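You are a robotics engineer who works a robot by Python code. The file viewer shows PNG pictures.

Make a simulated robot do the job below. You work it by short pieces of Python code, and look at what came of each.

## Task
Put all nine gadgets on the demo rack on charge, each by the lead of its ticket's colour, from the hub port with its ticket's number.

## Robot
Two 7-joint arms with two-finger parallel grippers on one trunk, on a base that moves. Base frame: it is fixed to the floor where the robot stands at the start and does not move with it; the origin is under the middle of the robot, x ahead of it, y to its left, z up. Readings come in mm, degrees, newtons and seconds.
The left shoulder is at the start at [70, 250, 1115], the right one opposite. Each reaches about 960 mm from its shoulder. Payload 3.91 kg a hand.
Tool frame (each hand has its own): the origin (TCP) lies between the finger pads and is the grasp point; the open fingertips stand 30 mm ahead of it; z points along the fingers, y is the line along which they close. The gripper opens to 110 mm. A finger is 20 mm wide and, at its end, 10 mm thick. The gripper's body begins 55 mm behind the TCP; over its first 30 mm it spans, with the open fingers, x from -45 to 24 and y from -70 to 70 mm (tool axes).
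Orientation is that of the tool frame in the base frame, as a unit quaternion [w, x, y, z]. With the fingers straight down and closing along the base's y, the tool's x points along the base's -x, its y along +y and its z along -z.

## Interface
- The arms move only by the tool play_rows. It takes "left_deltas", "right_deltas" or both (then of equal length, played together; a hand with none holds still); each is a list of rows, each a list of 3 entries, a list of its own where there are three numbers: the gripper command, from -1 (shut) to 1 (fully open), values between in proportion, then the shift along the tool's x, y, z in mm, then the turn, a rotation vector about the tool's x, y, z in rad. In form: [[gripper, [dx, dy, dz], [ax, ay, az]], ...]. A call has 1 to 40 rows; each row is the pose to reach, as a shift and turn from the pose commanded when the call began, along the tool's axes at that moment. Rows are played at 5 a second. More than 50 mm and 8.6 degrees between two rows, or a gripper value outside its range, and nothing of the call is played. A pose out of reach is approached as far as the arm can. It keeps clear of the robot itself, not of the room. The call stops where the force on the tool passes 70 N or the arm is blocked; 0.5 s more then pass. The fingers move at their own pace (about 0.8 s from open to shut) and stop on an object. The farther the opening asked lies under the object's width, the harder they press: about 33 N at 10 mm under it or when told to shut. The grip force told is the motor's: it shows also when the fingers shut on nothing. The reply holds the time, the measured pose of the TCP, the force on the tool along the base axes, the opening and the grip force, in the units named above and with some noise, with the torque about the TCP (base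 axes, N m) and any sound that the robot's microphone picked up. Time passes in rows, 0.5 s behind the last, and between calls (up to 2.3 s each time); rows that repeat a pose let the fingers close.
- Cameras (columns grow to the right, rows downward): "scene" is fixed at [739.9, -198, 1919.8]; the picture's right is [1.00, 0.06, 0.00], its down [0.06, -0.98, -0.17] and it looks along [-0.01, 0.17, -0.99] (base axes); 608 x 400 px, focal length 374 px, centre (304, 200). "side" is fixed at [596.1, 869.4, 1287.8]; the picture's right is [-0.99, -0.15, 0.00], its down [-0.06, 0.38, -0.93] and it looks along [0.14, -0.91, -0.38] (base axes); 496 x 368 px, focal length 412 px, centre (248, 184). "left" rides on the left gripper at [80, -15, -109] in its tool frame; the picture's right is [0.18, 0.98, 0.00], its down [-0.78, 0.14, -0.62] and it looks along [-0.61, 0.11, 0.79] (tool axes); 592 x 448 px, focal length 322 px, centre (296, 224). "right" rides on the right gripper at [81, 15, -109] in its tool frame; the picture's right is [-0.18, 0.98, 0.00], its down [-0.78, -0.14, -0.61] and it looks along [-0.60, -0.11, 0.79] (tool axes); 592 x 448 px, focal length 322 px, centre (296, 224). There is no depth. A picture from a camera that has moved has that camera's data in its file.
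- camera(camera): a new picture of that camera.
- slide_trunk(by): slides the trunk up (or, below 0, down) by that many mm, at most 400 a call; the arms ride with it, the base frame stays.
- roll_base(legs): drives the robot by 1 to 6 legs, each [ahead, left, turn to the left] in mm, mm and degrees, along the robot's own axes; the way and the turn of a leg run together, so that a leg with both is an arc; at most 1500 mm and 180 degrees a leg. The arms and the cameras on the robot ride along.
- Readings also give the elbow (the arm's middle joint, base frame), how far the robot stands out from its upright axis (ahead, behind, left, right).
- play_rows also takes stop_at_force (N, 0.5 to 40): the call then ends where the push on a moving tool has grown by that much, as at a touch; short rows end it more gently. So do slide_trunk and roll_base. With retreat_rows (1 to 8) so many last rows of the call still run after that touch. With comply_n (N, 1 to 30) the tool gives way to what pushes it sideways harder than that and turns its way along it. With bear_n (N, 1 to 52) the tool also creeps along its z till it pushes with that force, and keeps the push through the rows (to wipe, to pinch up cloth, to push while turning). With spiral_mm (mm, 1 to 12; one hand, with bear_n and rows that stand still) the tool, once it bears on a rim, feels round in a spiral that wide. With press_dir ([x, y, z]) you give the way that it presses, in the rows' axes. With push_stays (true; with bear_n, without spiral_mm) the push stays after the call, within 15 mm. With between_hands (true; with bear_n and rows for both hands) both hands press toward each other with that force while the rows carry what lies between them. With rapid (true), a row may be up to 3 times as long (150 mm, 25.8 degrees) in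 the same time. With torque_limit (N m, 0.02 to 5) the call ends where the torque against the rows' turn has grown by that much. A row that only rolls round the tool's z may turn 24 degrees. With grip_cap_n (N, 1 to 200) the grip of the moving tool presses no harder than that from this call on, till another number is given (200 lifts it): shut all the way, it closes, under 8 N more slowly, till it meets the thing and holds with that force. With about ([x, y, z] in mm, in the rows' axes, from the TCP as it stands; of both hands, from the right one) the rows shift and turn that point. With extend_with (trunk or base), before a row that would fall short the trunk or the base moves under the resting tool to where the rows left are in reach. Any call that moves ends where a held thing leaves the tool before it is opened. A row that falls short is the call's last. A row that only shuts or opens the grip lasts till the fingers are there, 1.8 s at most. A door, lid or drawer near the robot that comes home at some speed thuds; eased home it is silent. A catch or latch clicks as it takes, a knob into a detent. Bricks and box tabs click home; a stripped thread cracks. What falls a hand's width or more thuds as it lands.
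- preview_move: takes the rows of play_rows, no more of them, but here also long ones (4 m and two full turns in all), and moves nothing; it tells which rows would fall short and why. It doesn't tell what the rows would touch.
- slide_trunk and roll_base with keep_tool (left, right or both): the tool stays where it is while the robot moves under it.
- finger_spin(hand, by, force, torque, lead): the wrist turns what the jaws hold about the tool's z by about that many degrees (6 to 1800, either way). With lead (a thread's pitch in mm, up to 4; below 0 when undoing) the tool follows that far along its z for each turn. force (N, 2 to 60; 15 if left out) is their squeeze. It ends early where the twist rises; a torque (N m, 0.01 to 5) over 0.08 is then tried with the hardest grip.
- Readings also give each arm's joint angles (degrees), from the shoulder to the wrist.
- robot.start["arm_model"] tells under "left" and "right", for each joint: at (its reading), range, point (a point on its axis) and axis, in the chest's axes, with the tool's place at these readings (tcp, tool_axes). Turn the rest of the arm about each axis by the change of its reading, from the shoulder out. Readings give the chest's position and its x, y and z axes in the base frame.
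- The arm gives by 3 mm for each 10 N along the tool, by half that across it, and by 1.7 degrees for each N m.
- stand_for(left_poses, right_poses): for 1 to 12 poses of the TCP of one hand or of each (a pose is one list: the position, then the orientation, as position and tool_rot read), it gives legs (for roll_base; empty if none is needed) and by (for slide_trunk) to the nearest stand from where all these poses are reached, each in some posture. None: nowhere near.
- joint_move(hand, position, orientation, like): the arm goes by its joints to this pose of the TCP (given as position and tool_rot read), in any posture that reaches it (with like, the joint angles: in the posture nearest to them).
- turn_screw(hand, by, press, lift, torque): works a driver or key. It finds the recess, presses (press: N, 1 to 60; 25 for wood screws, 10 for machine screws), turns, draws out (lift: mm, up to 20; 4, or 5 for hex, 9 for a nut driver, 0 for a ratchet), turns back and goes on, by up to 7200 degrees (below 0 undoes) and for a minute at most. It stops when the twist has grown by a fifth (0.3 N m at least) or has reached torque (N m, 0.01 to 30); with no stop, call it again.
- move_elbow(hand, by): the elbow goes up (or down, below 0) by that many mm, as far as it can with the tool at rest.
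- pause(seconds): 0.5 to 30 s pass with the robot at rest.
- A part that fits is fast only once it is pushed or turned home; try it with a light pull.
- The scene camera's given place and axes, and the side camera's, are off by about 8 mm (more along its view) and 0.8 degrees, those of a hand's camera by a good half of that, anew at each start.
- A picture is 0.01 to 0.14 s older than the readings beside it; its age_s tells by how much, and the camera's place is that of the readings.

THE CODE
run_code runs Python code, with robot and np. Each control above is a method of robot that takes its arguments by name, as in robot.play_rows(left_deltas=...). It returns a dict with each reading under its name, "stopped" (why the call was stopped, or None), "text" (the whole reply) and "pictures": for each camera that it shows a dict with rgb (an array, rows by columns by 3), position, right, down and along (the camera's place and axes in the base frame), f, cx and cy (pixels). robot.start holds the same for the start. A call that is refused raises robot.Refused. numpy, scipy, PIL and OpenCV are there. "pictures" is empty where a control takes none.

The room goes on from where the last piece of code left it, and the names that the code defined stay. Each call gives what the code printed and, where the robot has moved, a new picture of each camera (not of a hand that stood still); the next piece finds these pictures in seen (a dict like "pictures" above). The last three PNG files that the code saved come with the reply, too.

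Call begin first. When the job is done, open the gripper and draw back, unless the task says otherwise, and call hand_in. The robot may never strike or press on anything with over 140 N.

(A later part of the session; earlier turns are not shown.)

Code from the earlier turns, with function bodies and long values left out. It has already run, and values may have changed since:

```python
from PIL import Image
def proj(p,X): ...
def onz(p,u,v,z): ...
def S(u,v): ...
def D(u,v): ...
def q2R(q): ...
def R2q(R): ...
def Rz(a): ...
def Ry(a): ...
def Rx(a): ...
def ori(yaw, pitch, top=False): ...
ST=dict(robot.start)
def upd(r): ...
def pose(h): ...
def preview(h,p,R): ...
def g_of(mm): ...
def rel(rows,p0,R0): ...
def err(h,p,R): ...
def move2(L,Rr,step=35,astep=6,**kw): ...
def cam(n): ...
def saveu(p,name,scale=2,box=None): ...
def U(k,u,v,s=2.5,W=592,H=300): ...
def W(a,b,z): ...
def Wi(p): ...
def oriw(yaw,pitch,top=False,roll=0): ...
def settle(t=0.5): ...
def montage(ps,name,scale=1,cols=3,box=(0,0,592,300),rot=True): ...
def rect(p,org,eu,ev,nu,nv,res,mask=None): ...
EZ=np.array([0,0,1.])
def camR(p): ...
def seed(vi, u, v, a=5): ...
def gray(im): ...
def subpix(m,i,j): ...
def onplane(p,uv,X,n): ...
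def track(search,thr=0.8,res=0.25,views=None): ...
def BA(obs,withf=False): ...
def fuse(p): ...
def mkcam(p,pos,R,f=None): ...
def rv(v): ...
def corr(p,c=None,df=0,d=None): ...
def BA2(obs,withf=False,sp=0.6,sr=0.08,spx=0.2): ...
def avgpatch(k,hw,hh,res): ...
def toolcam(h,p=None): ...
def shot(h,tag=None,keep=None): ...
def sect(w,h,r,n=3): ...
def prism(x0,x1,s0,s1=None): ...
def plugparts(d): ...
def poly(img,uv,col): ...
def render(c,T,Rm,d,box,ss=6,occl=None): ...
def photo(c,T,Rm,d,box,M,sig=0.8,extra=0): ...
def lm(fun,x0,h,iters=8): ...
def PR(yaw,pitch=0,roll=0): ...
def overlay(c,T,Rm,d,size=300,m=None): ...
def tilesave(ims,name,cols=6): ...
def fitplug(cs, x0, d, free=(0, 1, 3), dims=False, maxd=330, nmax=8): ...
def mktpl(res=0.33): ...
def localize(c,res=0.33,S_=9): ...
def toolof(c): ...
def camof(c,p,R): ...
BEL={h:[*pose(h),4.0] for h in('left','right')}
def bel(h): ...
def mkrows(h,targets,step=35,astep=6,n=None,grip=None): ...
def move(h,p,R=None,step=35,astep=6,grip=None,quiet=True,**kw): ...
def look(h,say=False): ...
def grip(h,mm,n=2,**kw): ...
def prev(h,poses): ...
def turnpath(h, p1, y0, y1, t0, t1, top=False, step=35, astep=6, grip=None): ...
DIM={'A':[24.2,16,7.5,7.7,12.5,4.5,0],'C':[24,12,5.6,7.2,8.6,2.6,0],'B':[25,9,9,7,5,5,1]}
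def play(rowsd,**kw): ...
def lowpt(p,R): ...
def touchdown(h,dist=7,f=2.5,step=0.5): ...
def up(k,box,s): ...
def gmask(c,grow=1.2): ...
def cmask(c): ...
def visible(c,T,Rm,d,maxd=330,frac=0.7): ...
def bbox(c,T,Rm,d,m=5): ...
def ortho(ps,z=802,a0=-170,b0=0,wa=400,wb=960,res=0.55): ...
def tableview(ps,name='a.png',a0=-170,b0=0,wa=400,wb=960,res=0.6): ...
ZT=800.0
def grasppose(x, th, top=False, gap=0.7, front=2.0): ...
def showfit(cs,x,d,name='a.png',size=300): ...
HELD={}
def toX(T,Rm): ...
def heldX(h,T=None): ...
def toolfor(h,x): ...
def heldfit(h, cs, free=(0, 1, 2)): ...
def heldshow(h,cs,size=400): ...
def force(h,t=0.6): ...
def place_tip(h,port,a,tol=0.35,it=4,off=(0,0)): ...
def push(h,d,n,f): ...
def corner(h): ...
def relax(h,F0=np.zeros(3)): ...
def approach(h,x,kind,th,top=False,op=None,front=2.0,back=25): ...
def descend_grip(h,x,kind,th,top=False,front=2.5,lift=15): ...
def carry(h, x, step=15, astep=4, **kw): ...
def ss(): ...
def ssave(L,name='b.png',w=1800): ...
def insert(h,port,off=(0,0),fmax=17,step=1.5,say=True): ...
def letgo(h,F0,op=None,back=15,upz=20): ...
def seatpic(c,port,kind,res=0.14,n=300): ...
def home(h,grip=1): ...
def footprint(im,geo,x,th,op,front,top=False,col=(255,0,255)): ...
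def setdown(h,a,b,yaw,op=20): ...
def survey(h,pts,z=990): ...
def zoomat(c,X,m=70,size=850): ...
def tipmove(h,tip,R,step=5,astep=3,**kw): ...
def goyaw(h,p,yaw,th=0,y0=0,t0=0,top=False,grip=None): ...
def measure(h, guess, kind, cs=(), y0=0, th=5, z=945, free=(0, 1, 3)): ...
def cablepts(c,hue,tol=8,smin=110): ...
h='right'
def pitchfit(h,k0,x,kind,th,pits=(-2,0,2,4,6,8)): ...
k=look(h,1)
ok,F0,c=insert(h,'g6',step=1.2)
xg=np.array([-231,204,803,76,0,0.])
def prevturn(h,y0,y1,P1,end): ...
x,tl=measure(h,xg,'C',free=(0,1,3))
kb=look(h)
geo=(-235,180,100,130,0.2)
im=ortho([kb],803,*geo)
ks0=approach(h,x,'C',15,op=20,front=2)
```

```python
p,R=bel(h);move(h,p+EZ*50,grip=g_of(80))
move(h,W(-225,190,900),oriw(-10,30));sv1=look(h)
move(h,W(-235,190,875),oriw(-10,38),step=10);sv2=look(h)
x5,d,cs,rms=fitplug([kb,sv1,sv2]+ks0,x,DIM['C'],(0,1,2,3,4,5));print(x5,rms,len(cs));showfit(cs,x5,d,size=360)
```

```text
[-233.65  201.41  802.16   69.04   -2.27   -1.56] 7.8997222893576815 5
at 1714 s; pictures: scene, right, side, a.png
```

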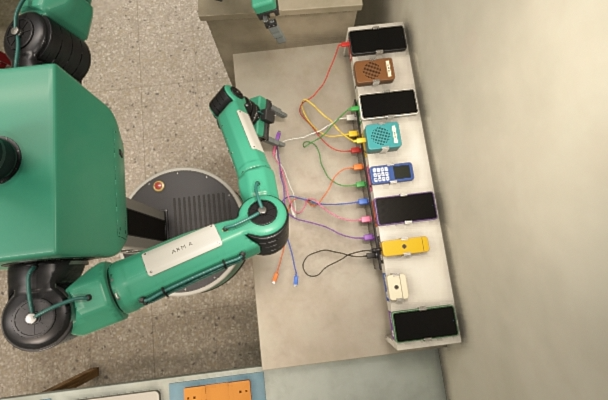

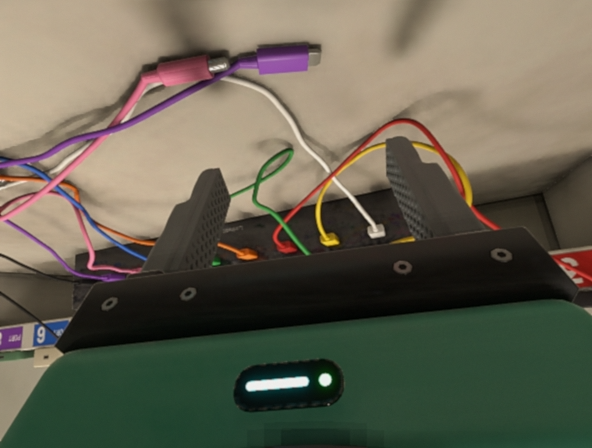

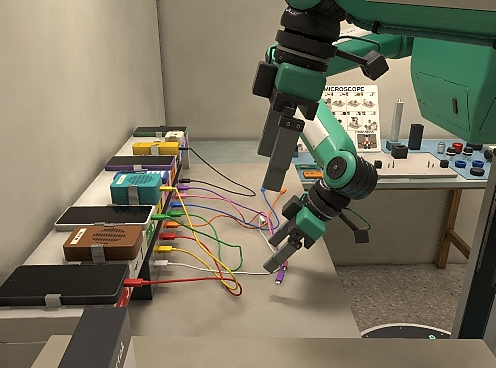

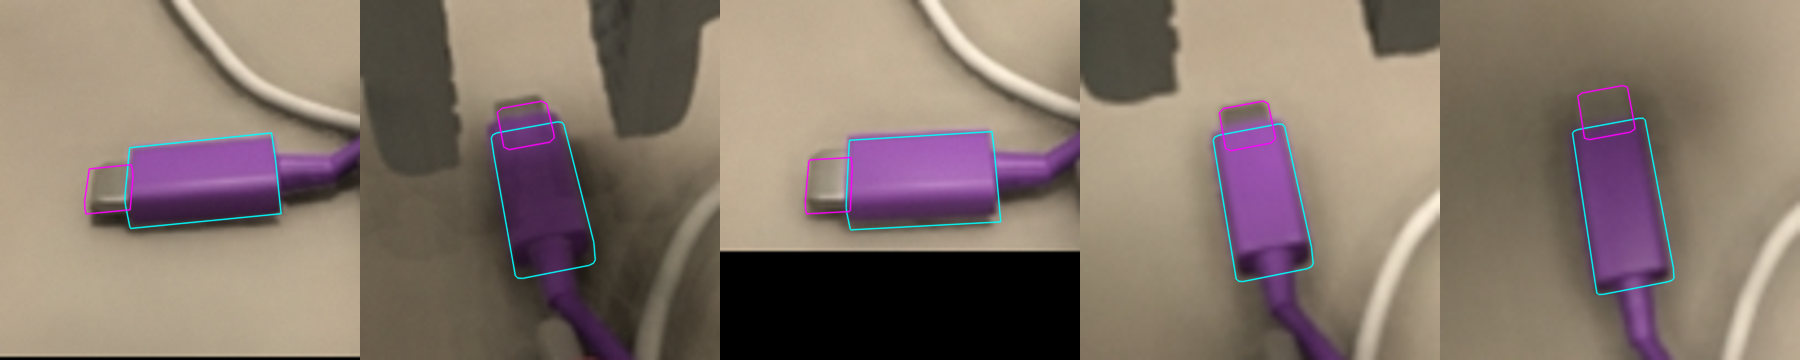

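```python
x=np.array([-233.9,201.9,803,69.2,0,0])
move(h,W(-240,185,930),oriw(10,25));move(h,W(-245,175,920),oriw(69,15),grip=g_of(20))
ks0=approach(h,x,'C',15,op=20,front=2)
ks=descend_grip(h,x,'C',15,front=2)
carry(h,(-240,150,950,60,0,0),step=12)
carry(h,(-250,-50,1110,20,0,0),step=12,stop_at_force=6);s1=ss()
carry(h,(-200,-290,1080,0,0,0),step=12,stop_at_force=6);s2=ss()
carry(h,(-80,-385,985,0,0,0),step=10,stop_at_force=5)
carry(h,(-30,-392,943,0,0,0),step=8,stop_at_force=5);k=look(h,1)
tilesave(heldshow(h,ks+[k],400),'a.png')
```

```text
refit [-235.06  200.53  804.99   69.49   -3.16   -0.59] 6.0 2 [80.6, -2.9, -112.3, 86.8, -106.4, 54.4, -152.1]
STOPPED: stopped in row 11 (right hand): the force on the tool changed by as much as was asked; the commanded pose now lies on the row's line, as far along as the tool got
touch: lowest corner z 799.56 F [0.4, -1.1, -0.4]
before closing [-233.29  202.09  803.     70.02    0.      0.  ] df 0.40 u [0.27 0.06] in tool [-12.06   0.11  33.65] rms 7.6
grip (11.2, 32.9)
look right n 4 0.02145562010565527 innov [-2.46 -1.18 -0.94] [ 0.06 -0.21 -0.16] K 1.00
at 1766 s; pictures: scene, right, side, a.png
```

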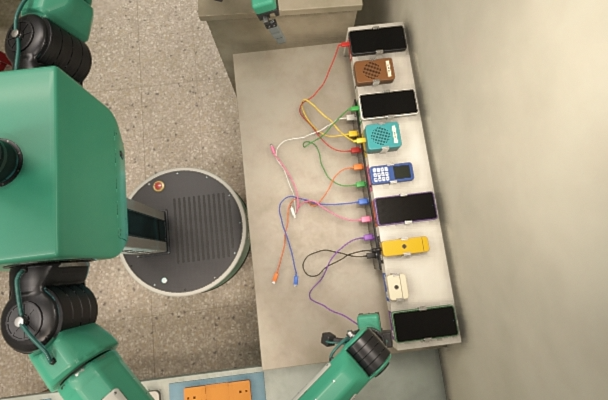

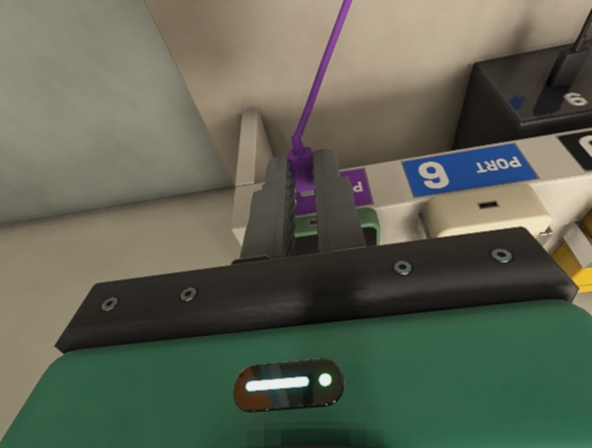

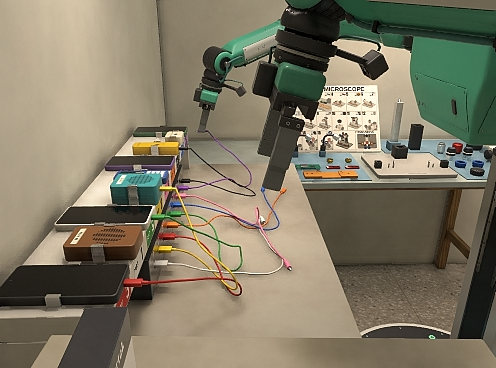

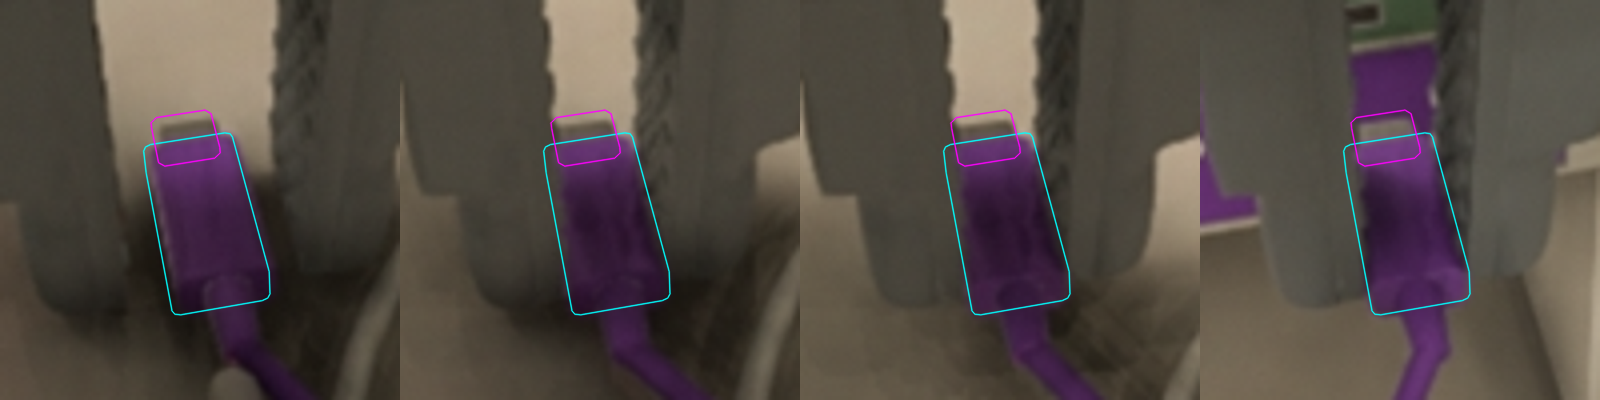

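```python
ok,F0,c=insert(h,'g8',step=1.2,off=(0,0.4))
tl=heldshow(h,[k,c],300)
if ok:
    k5,k6=letgo(h,F0,back=6,upz=25)
    move(h,W(-75,-392,1045),oriw(0,3),grip=1);k9=look(h);tl.append(seatpic(k9,'g8','C'))
    cs=survey(h,[(-260,-260)],1040);move(h,W(-260,-480,1150),oriw(0,15))
    cs+=survey('left',[(-290,130),(-260,-20)],1000)
    tableview(cs,'a.png',-220,-60,260,640,0.42)
tilesave(tl,'b.png')
```

```text
at [-11.41   0.39  -0.21  -0.19   0.02   0.1 ] n 3
SOUND heard snap
a -10.5 (0.5 -0.3) F 0 -1 0 n3 | a -9.4 (0.7 0.7) F -1 -1 -0 n3 | a -7.7 (0.2 0.7) F -0 -1 -1 n3 | a -6.5 (0.5 0.1) F -0 -1 -2 n3 | a -5.7 (0.4 0.1) F -2 -1 0 n3 | a -4.9 (1.0 0.2) F -4 -2 0 n3 | a -4.5 (0.8 0.2) F -5 -2 -0 n3 | a -3.3 (0.5 0.1) F -8 -1 -2 n3 | a -2.9 (0.3 0.1) F -8 -0 1 n3 | a -2.2 (0.0 -0.0) F -11 -2 0 n3 | a -1.9 (0.0 0.1) F -11 -2 0 n3 | a 0.6 (-0.1 0.1) F -8 -1 -0 n3 snap | a 1.1 (-0.1 -0.0) F -11 -2 1 n3 | a 1.1 (-0.1 -0.1) F -13 -1 0 n3 | a 1.3 (-0.1 -0.0) F -17 -1 2 n3
IN snap True corner -1.5
relaxed [-2.61 -2.68 -1.4 ] [   1.26 -392.15  941.71   -0.19   -0.13   -0.11]
picture: b = 260 - 0.42*col, a = -90 - 0.42*row
at 1820 s; pictures: scene, right, left, side, a.png, b.png
```

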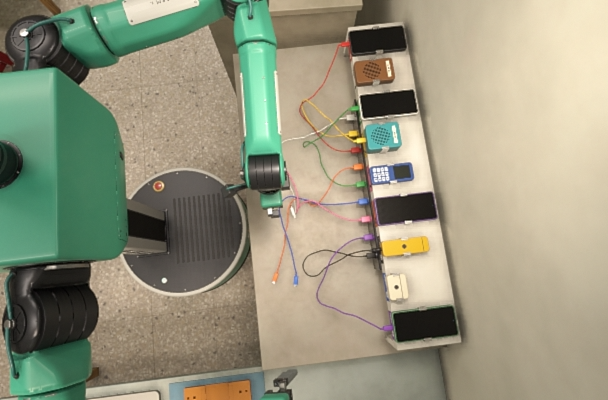

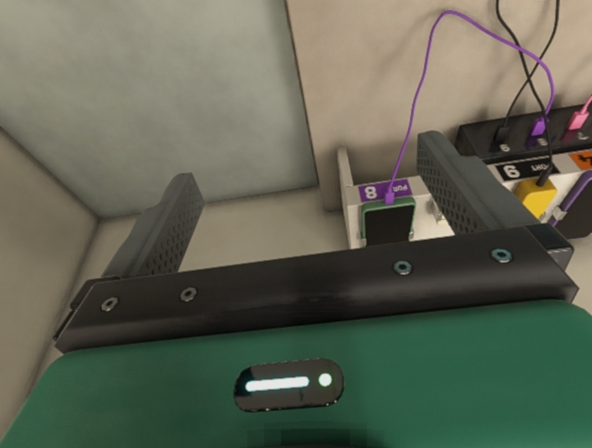

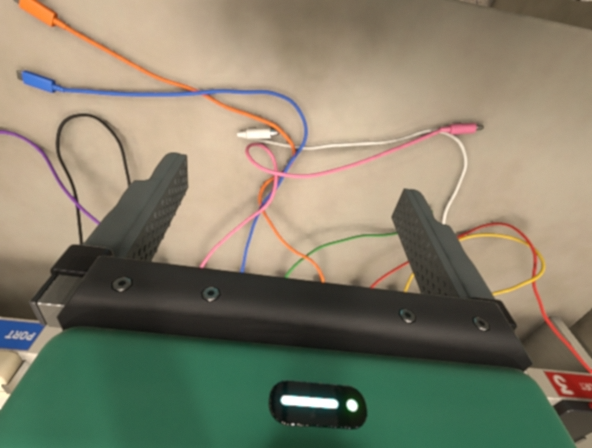

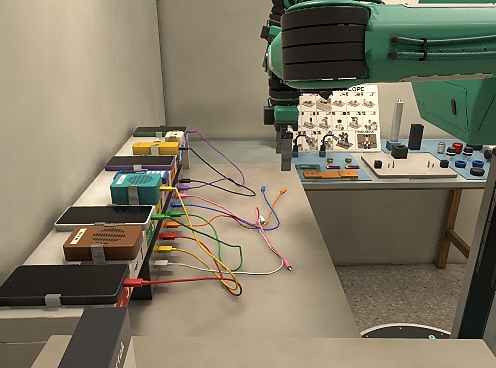

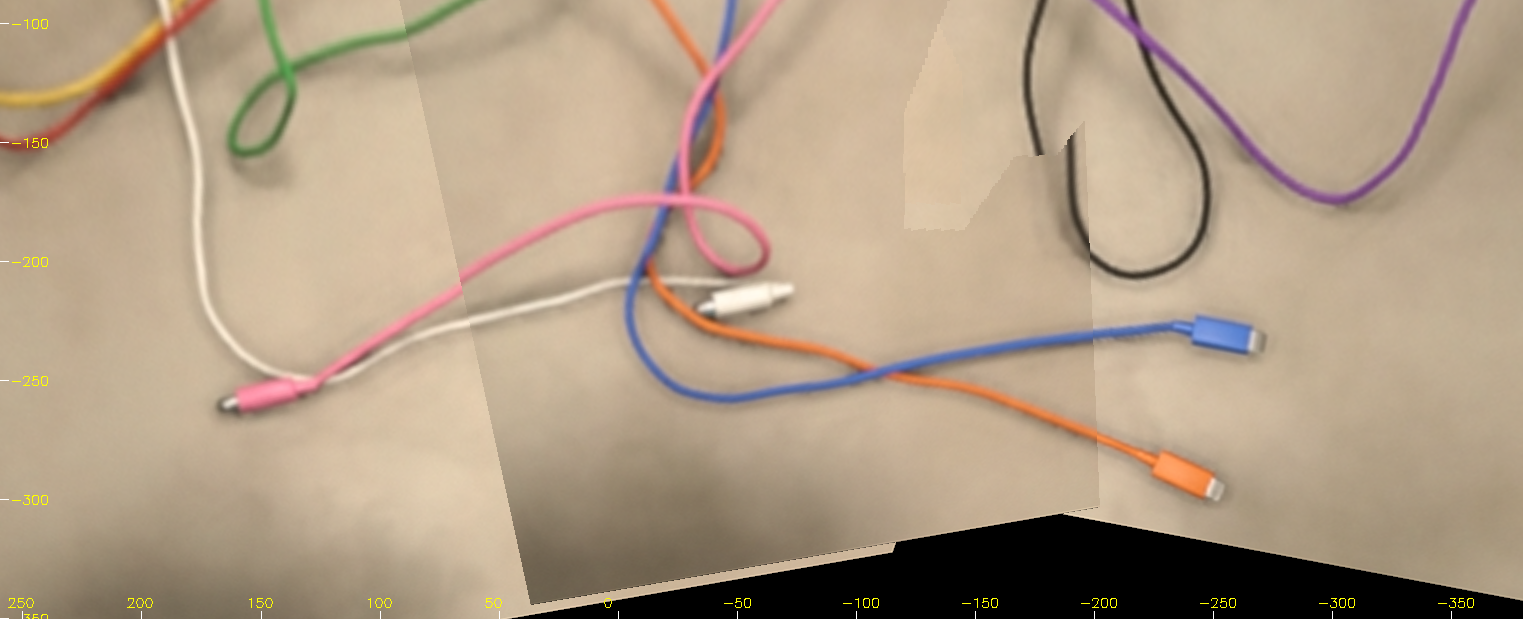

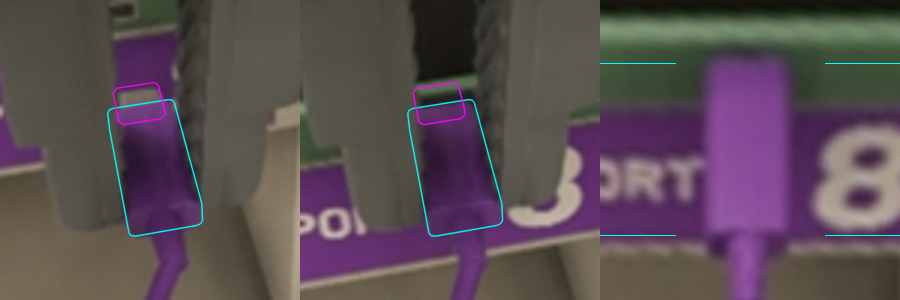

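```python
h='left'
cs=survey(h,[(-260,60),(-260,170)],1000)
tableview(cs,'a.png',-230,80,260,300,0.35) if False else None
```

```text
(ps, name='a.png', a0=-170, b0=0, wa=400, wb=960, res=0.6)
at 1824 s; pictures: scene, left, side
```

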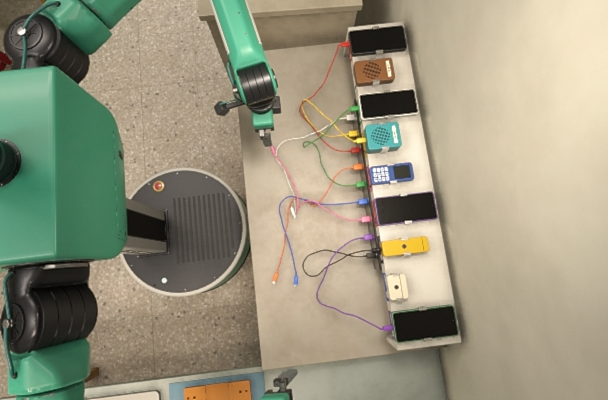

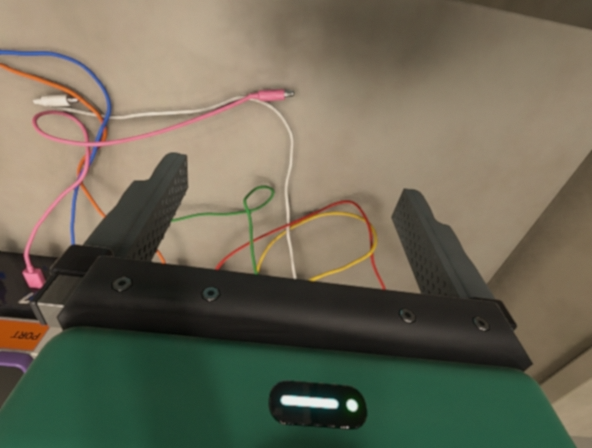

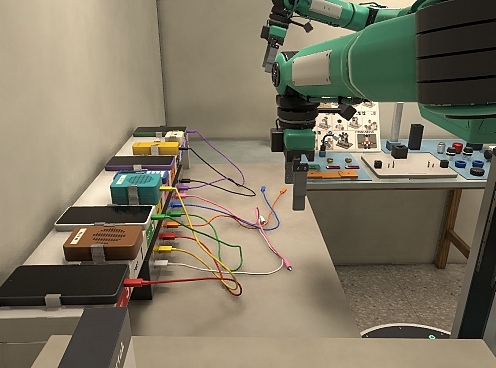

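```python
h='left'
print(DIM)
x,tl=measure(h,(-259,160,804.5,103,0,0),'B',y0=0)
c=look(h)
geo=(-255,145,90,110,0.15)
im=ortho([c],803,*geo)
im=np.ascontiguousarray(im)
footprint(im,geo,x,15,DIM['B'][1]+12,3)
Image.fromarray(im).save('a.png')
tilesave(tl,'b.png')
```

```text
{'A': [24, 16, 8, 7.7, 12, 4.5, 0], 'C': [24, 12, 6, 7, 8.4, 2.6, 0], 'B': [24, 9, 9, 8, 5.5, 5.5, 1]}
plug [-259.61  159.49  804.5   103.03    0.      0.  ] rms 5.3 2
at 1830 s; pictures: scene, left, side, a.png, b.png
```

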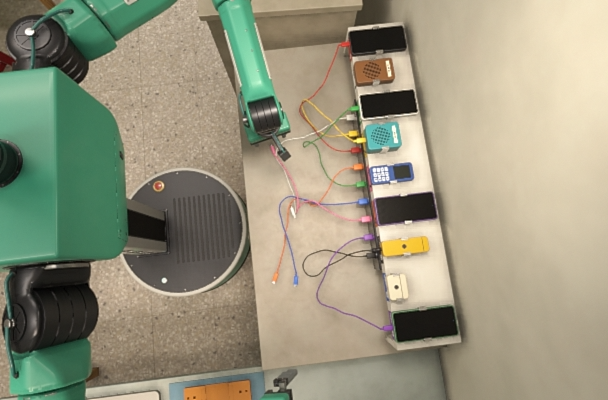

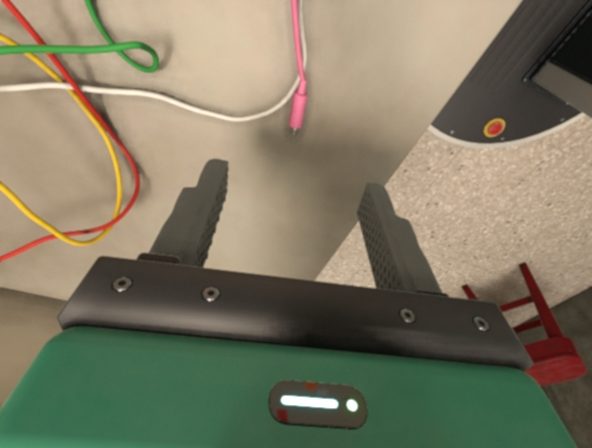

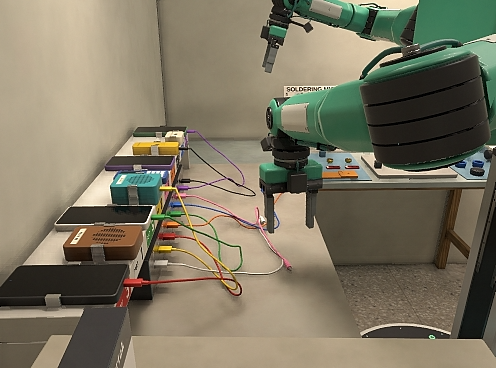

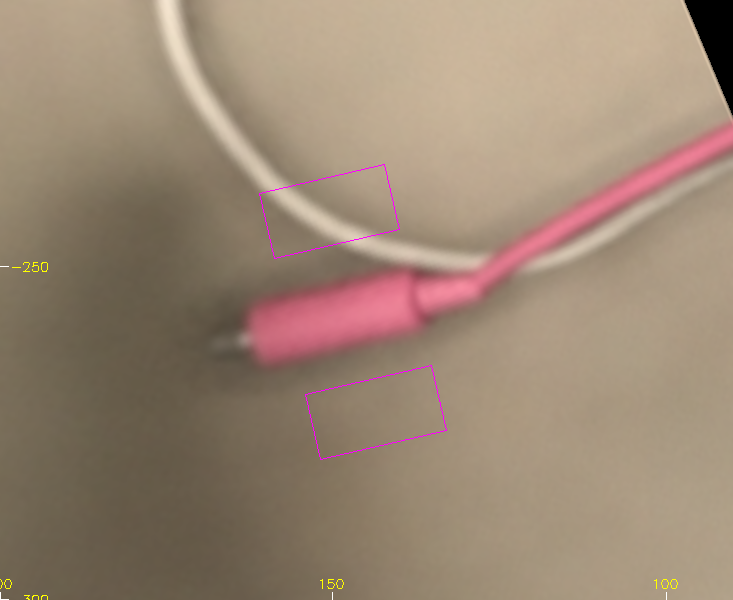

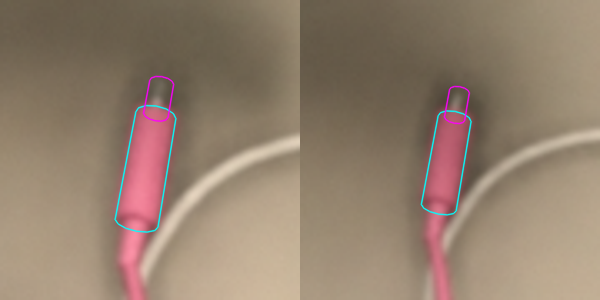

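```python
fw=PR(x[3])[:,0];rt=-PR(x[3])[:,1]
p,R=grasppose(x,0,front=-24);p=p-rt*17.5
move(h,p+EZ*50,R,grip=g_of(50));look(h)
move(h,p+EZ*12,R,step=10);k1=look(h)
move(h,p+EZ*3,R,step=3);k2=look(h)
print(Wi(bel(h)[0]),lowpt(*bel(h)),ST[h+'_opening'])
Image.fromarray(k2['rgb']).resize((1184,896),Image.LANCZOS).save('a.png')
```

```text
[-278.94  169.01  834.12] 804.108854172086 50.1
at 1834 s; pictures: scene, left, side, a.png
```

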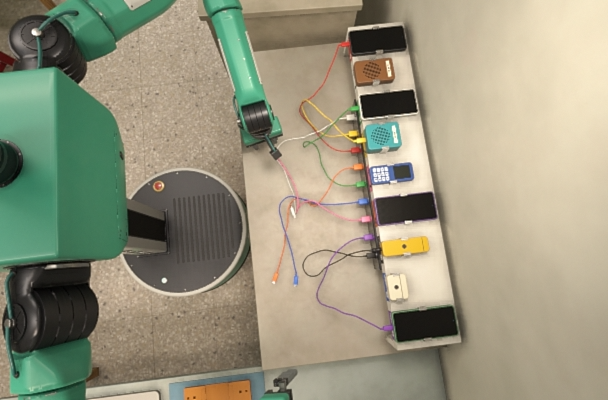

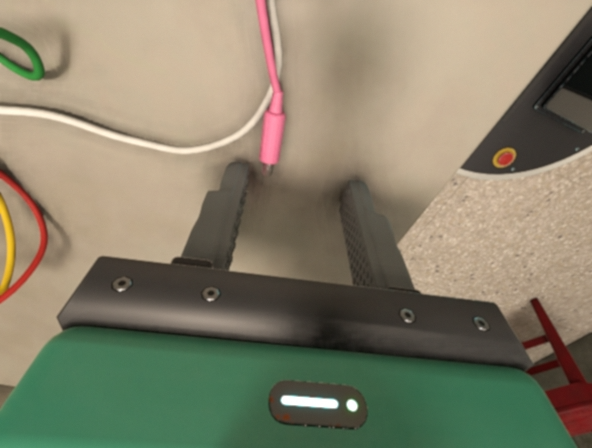

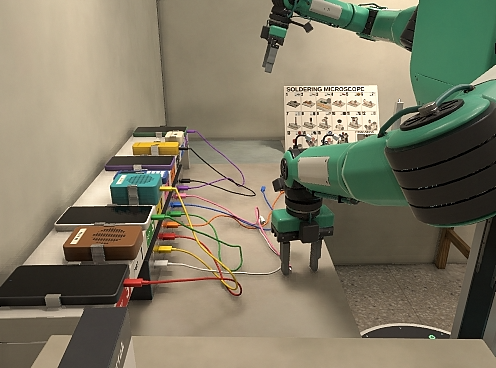

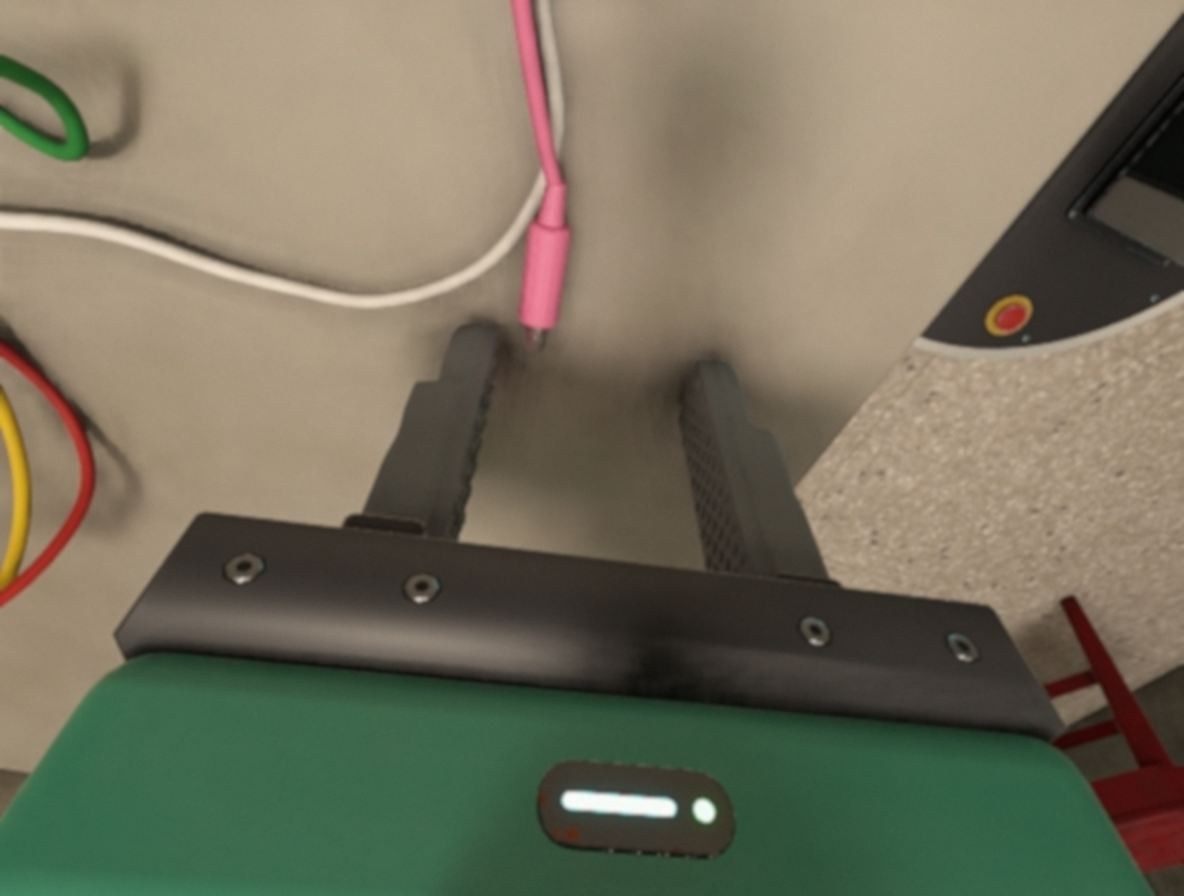

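```python
r=touchdown(h,6,2.5,0.4)
pb,Rb=bel(h);print(r['stopped'],lowpt(pb,Rb))
p0=pb+EZ*0.9
move(h,p0,step=1)
move(h,p0-fw*26+rt*12,step=3,stop_at_force=6);k1=look(h)
move(h,p0-fw*34+rt*20,step=3,stop_at_force=6);k2=look(h)
move(h,p0-fw*30+rt*16,step=3)
move(h,p0-fw*30+rt*16+EZ*25,step=8)
move(h,W(x[0],x[1],920)-fw*10,oriw(x[3],5),grip=g_of(70));c=look(h)
x2,d,cs2,rms=fitplug([c],x,DIM['B'],(0,1,3),nmax=3);print(x2,rms)
im=np.ascontiguousarray(ortho([c],803,*geo));footprint(im,geo,x2,15,21,3);Image.fromarray(im).save('a.png')
Image.fromarray(np.hstack([k1['rgb'],k2['rgb']])).save('b.png')
```

```text
STOPPED: stopped in row 13 (left hand): the force on the tool changed by as much as was asked; the commanded pose now lies on the row's line, as far along as the tool got
touch: lowest corner z 800.46 F [0.5, -0.2, 0.0]
stopped in row 13 (left hand): the force on the tool changed by as much as was asked; the commanded pose now lies on the row's line, as far along as the tool got 800.4555029602413
[-254.06  153.52  804.5    88.04    0.      0.  ] 2.020911631455626
at 1847 s; pictures: scene, left, side, a.png, b.png
```

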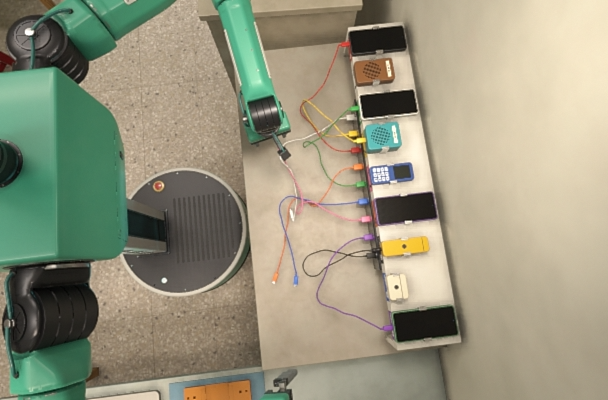

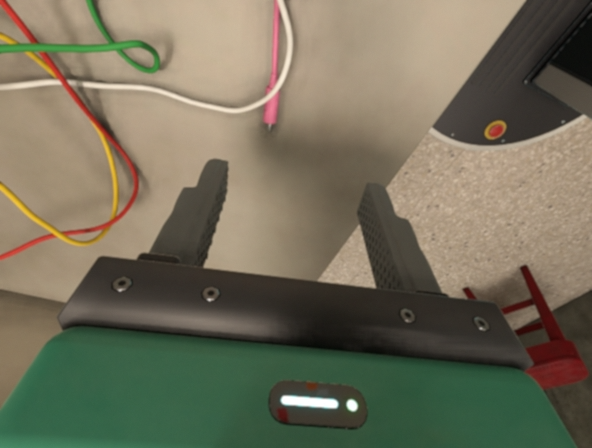

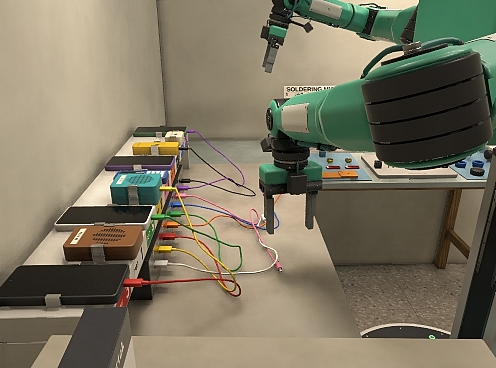

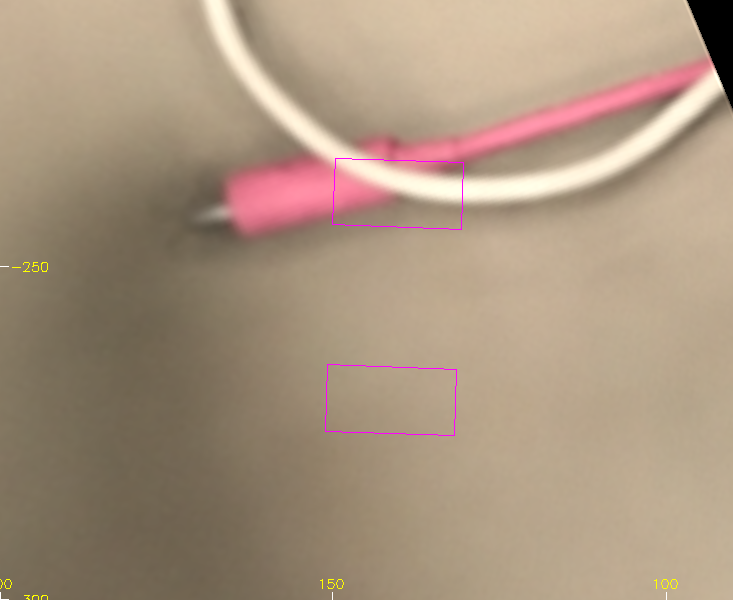

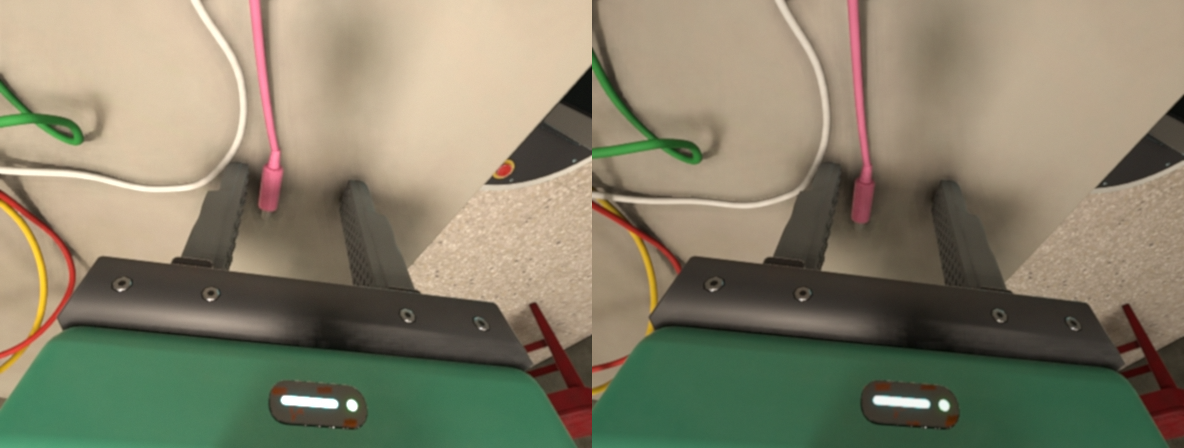

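```python
x=np.array([-240.5,163.5,804.5,103,0,0])
fw=PR(x[3])[:,0];rt=-PR(x[3])[:,1]
move(h,W(x[0],x[1],905)+fw*10,oriw(x[3],5));c2=look(h)
x,d,cs2,rms=fitplug([c,c2],x,DIM['B'],(0,1,3),nmax=3);print(x,rms)
tl=[overlay(k,W(*x[:3]),PR(*x[3:]),d,300,45) for k in cs2]
p,R=grasppose(x,15,front=-16)
move(h,p+EZ*45,R,grip=g_of(20));k1=look(h)
move(h,p+EZ*16,R,step=8);k2=look(h)
tl+=[overlay(k,W(*x[:3]),PR(*x[3:]),d,300,45) for k in (k1,k2)]
tilesave(tl,'b.png')
Image.fromarray(k2['rgb'][40:280,150:450]).resize((1200,960),Image.LANCZOS).save('a.png')
```

```text
[-240.65  164.12  804.5   102.37    0.      0.  ] 13.853489043688747
at 1852 s; pictures: scene, left, side, b.png, a.png
```

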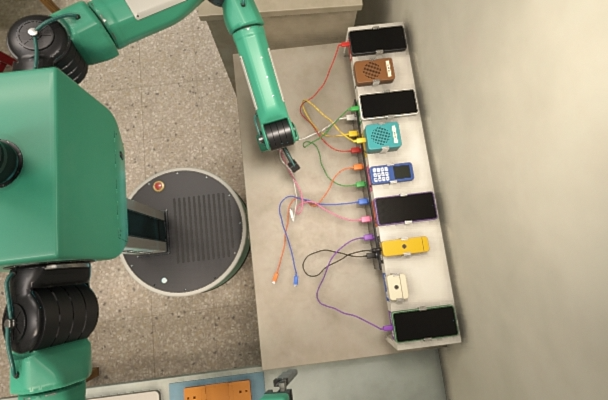

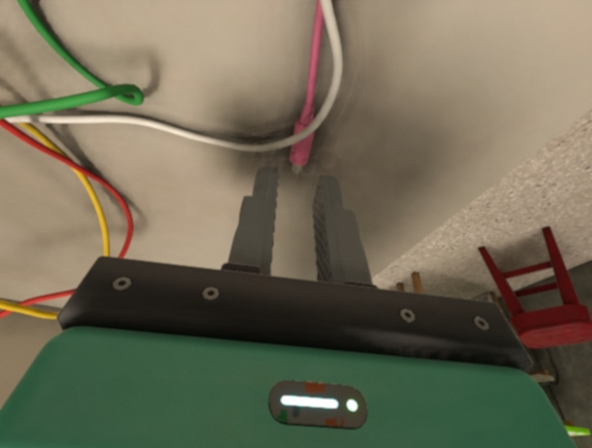

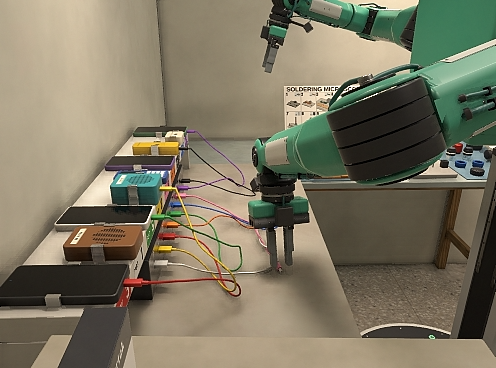

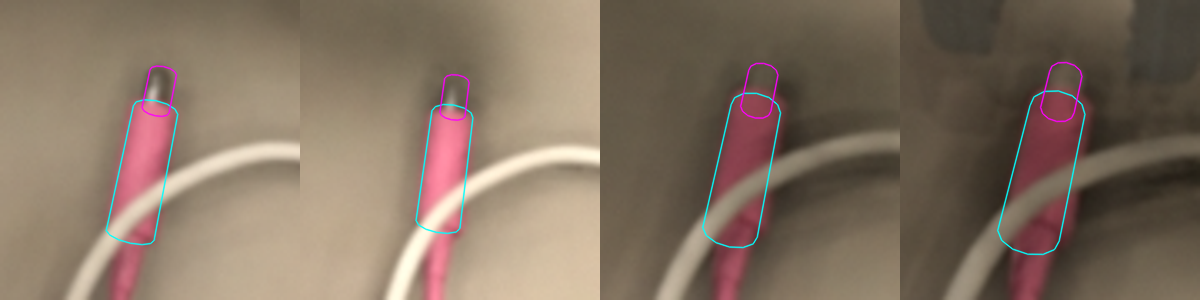

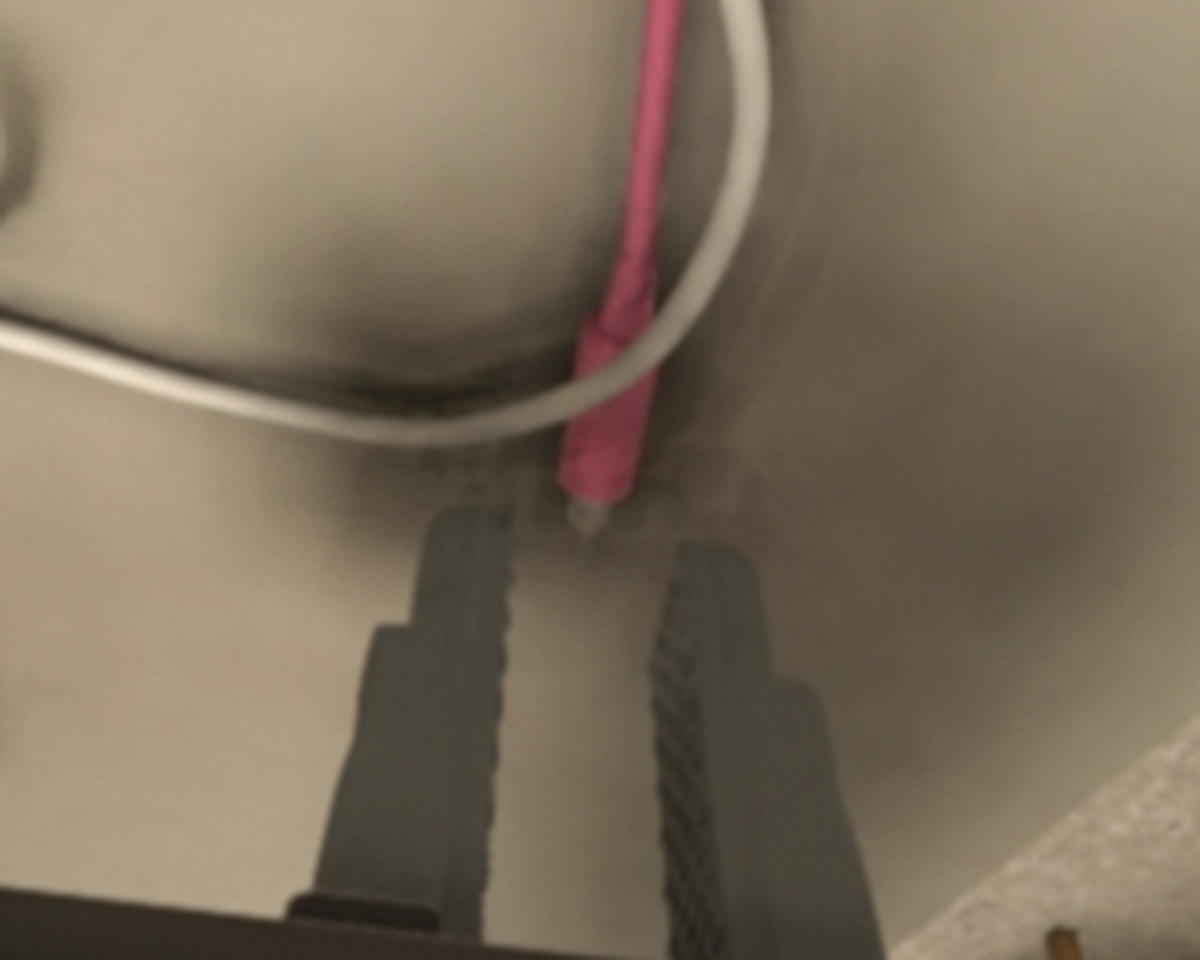

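```python
x[0]+=0.9
th=15
p,R=grasppose(x,15,front=-16)
move(h,p+EZ*7,R,step=4);look(h);move(h,p+EZ*2.2,R,step=3);look(h)
for t in range(3):
    r=touchdown(h,5,3,0.4)
    if lowpt(*bel(h))<801.2: break
assert lowpt(*bel(h))<802
pb,Rb=bel(h)
if r['stopped']: pb[2]+=0.7*(ZT+0.15-lowpt(pb,Rb));BEL[h][0]=pb;BEL[h][2]=0.08
move(h,p,R);k1=look(h)
p,R=grasppose(x,15,front=3)
move(h,p,R,step=2,stop_at_force=5);k2=look(h)
Image.fromarray(np.hstack([k['rgb'][20:260,200:400] for k in (k1,k2)])).resize((1400,840),Image.LANCZOS).save('a.png')
tilesave([overlay(k,W(*x[:3]),PR(*x[3:]),DIM['B'],400,45) for k in (k1,k2)],'b.png')
```

```text
STOPPED: stopped in row 11 (left hand): the force on the tool changed by as much as was asked; the commanded pose now lies on the row's line, as far along as the tool got
touch: lowest corner z 800.27 F [0.4, 0.5, 0.6]
at 1862 s; pictures: scene, left, side, a.png, b.png
```

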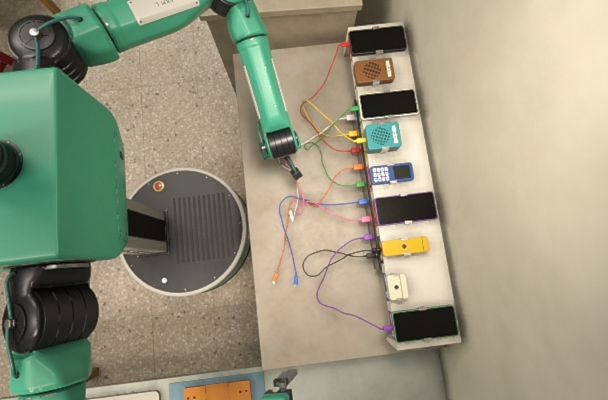

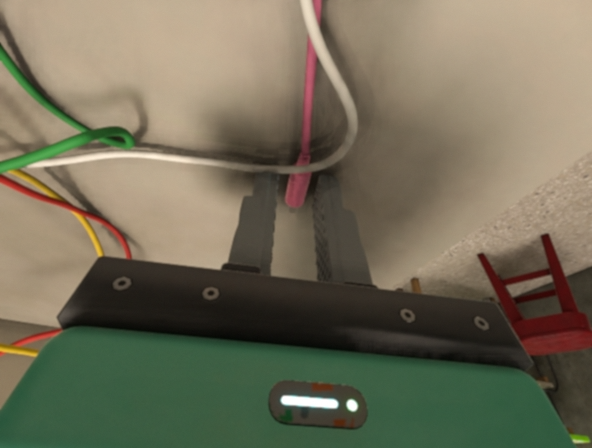

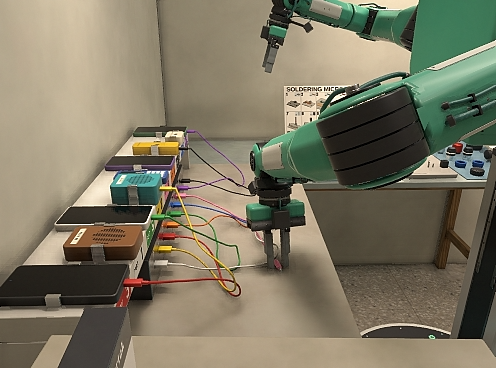

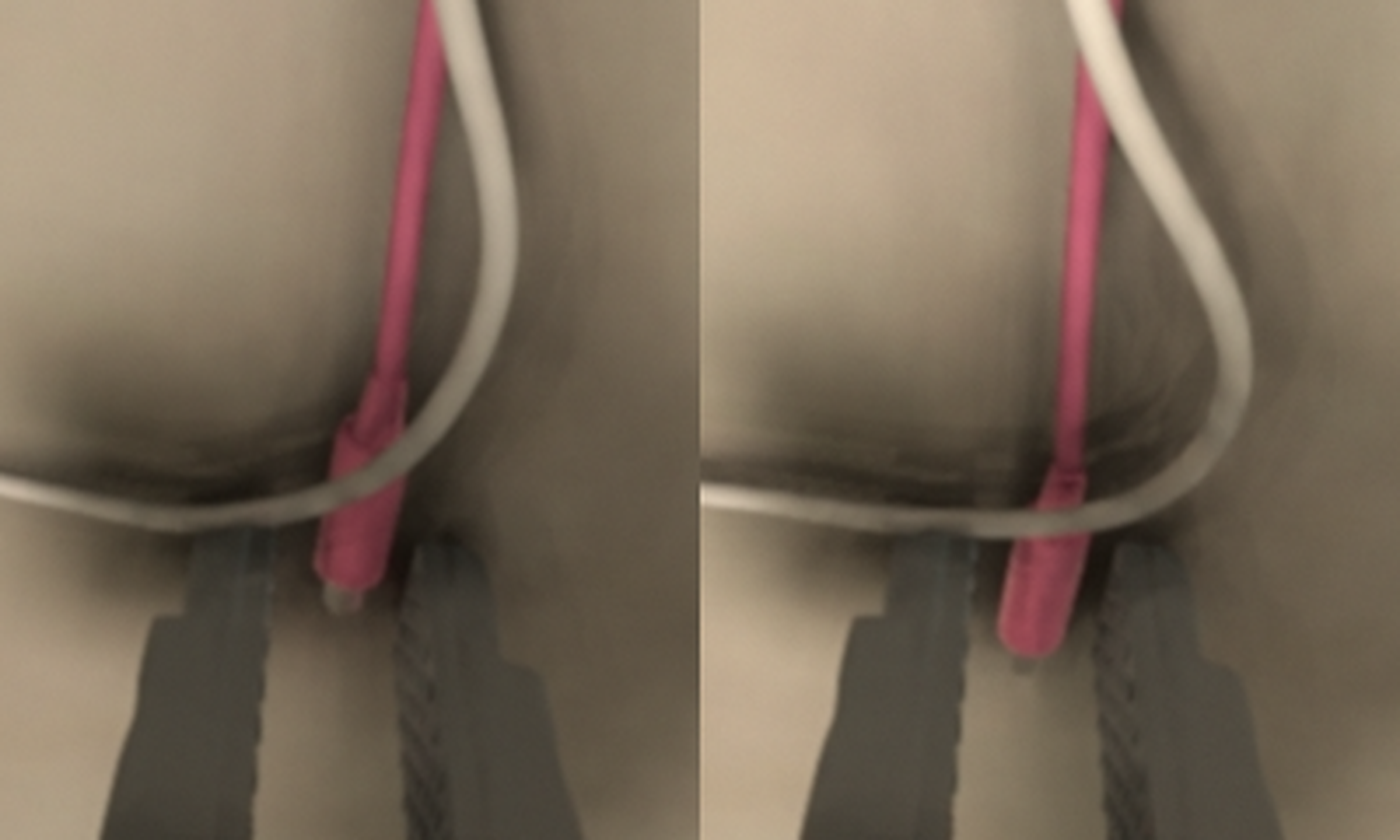

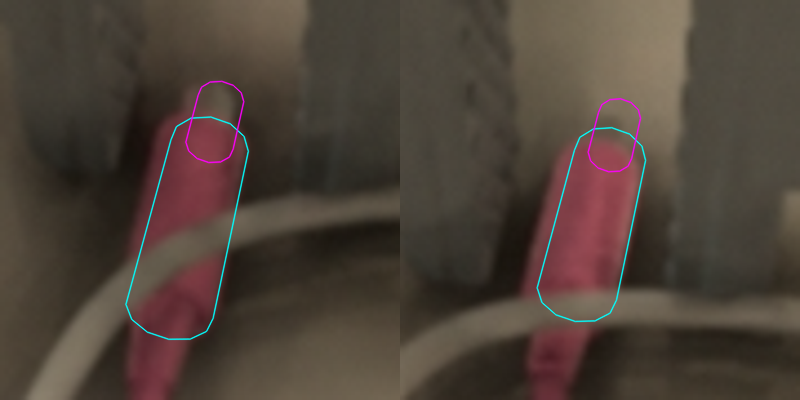

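```python
x2,d,cs,rms=fitplug([k2],x,DIM['B'],(0,1,3),nmax=4);print(x2,rms)
x[:2]=x2[:2]
p,R=grasppose(x,15,front=3)
move(h,p,R,step=1,stop_at_force=5);k3=look(h)
x3,d,cs,rms=fitplug([k3],x,DIM['B'],(0,1,3),nmax=4);print(x3,rms)
tilesave([overlay(k2,W(*x2[:3]),PR(*x2[3:]),DIM['B'],400,45),overlay(k3,W(*x3[:3]),PR(*x3[3:]),DIM['B'],400,45)],'b.png')
```

```text
[-239.9   161.01  804.5   102.49    0.      0.  ] 8.178946592625234
[-237.87  160.63  804.5   102.73    0.      0.  ] 7.264631524365169
at 1864 s; pictures: scene, left, side, b.png
```

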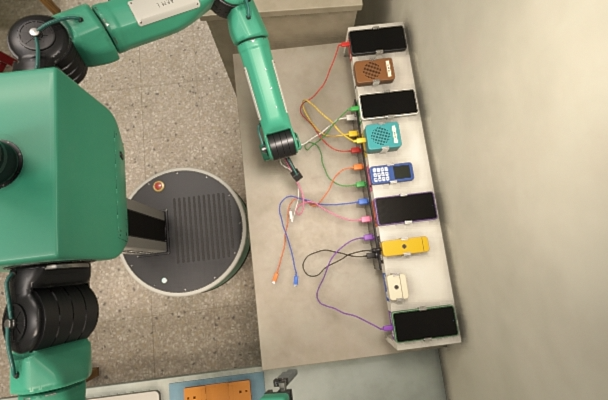

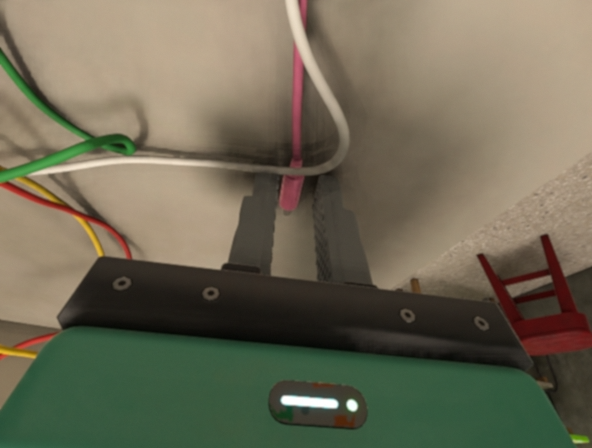

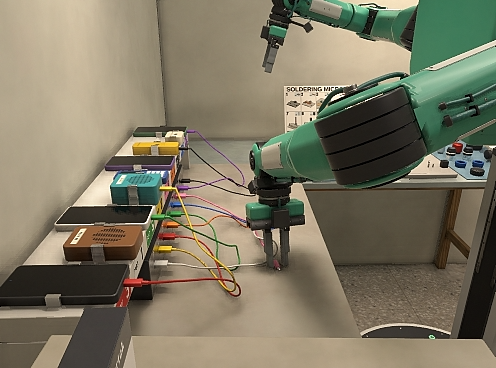

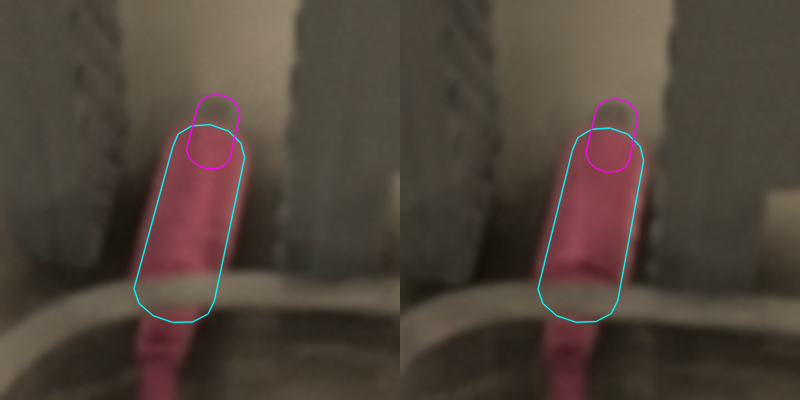

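```python
pb,Rb=k3['T'];t=Rb.T@(W(*x3[:3])-pb);print(t);t[1]=0
HELD[h]=(t,oriw(0,15,False).T@PR(0),'B')
print(grip(h,0,3));k4=look(h)
pb,Rb=bel(h);move(h,pb+EZ*3,step=2);k5=look(h)
xh=heldX(h);print(xh)
carry(h,(-305,150,808,115,0,0),step=6,stop_at_force=5);k6=look(h)
tilesave(heldshow(h,[k6])+[overlay(k4,W(*x3[:3]),PR(*x3[3:]),DIM['B'],400,45)],'b.png')
```

```text
[-12.3   -2.2   31.94]
(8.8, 33.9)
[-240.07  160.26  807.48  102.36    0.02    0.01]
at 1871 s; pictures: scene, left, side, b.png
```

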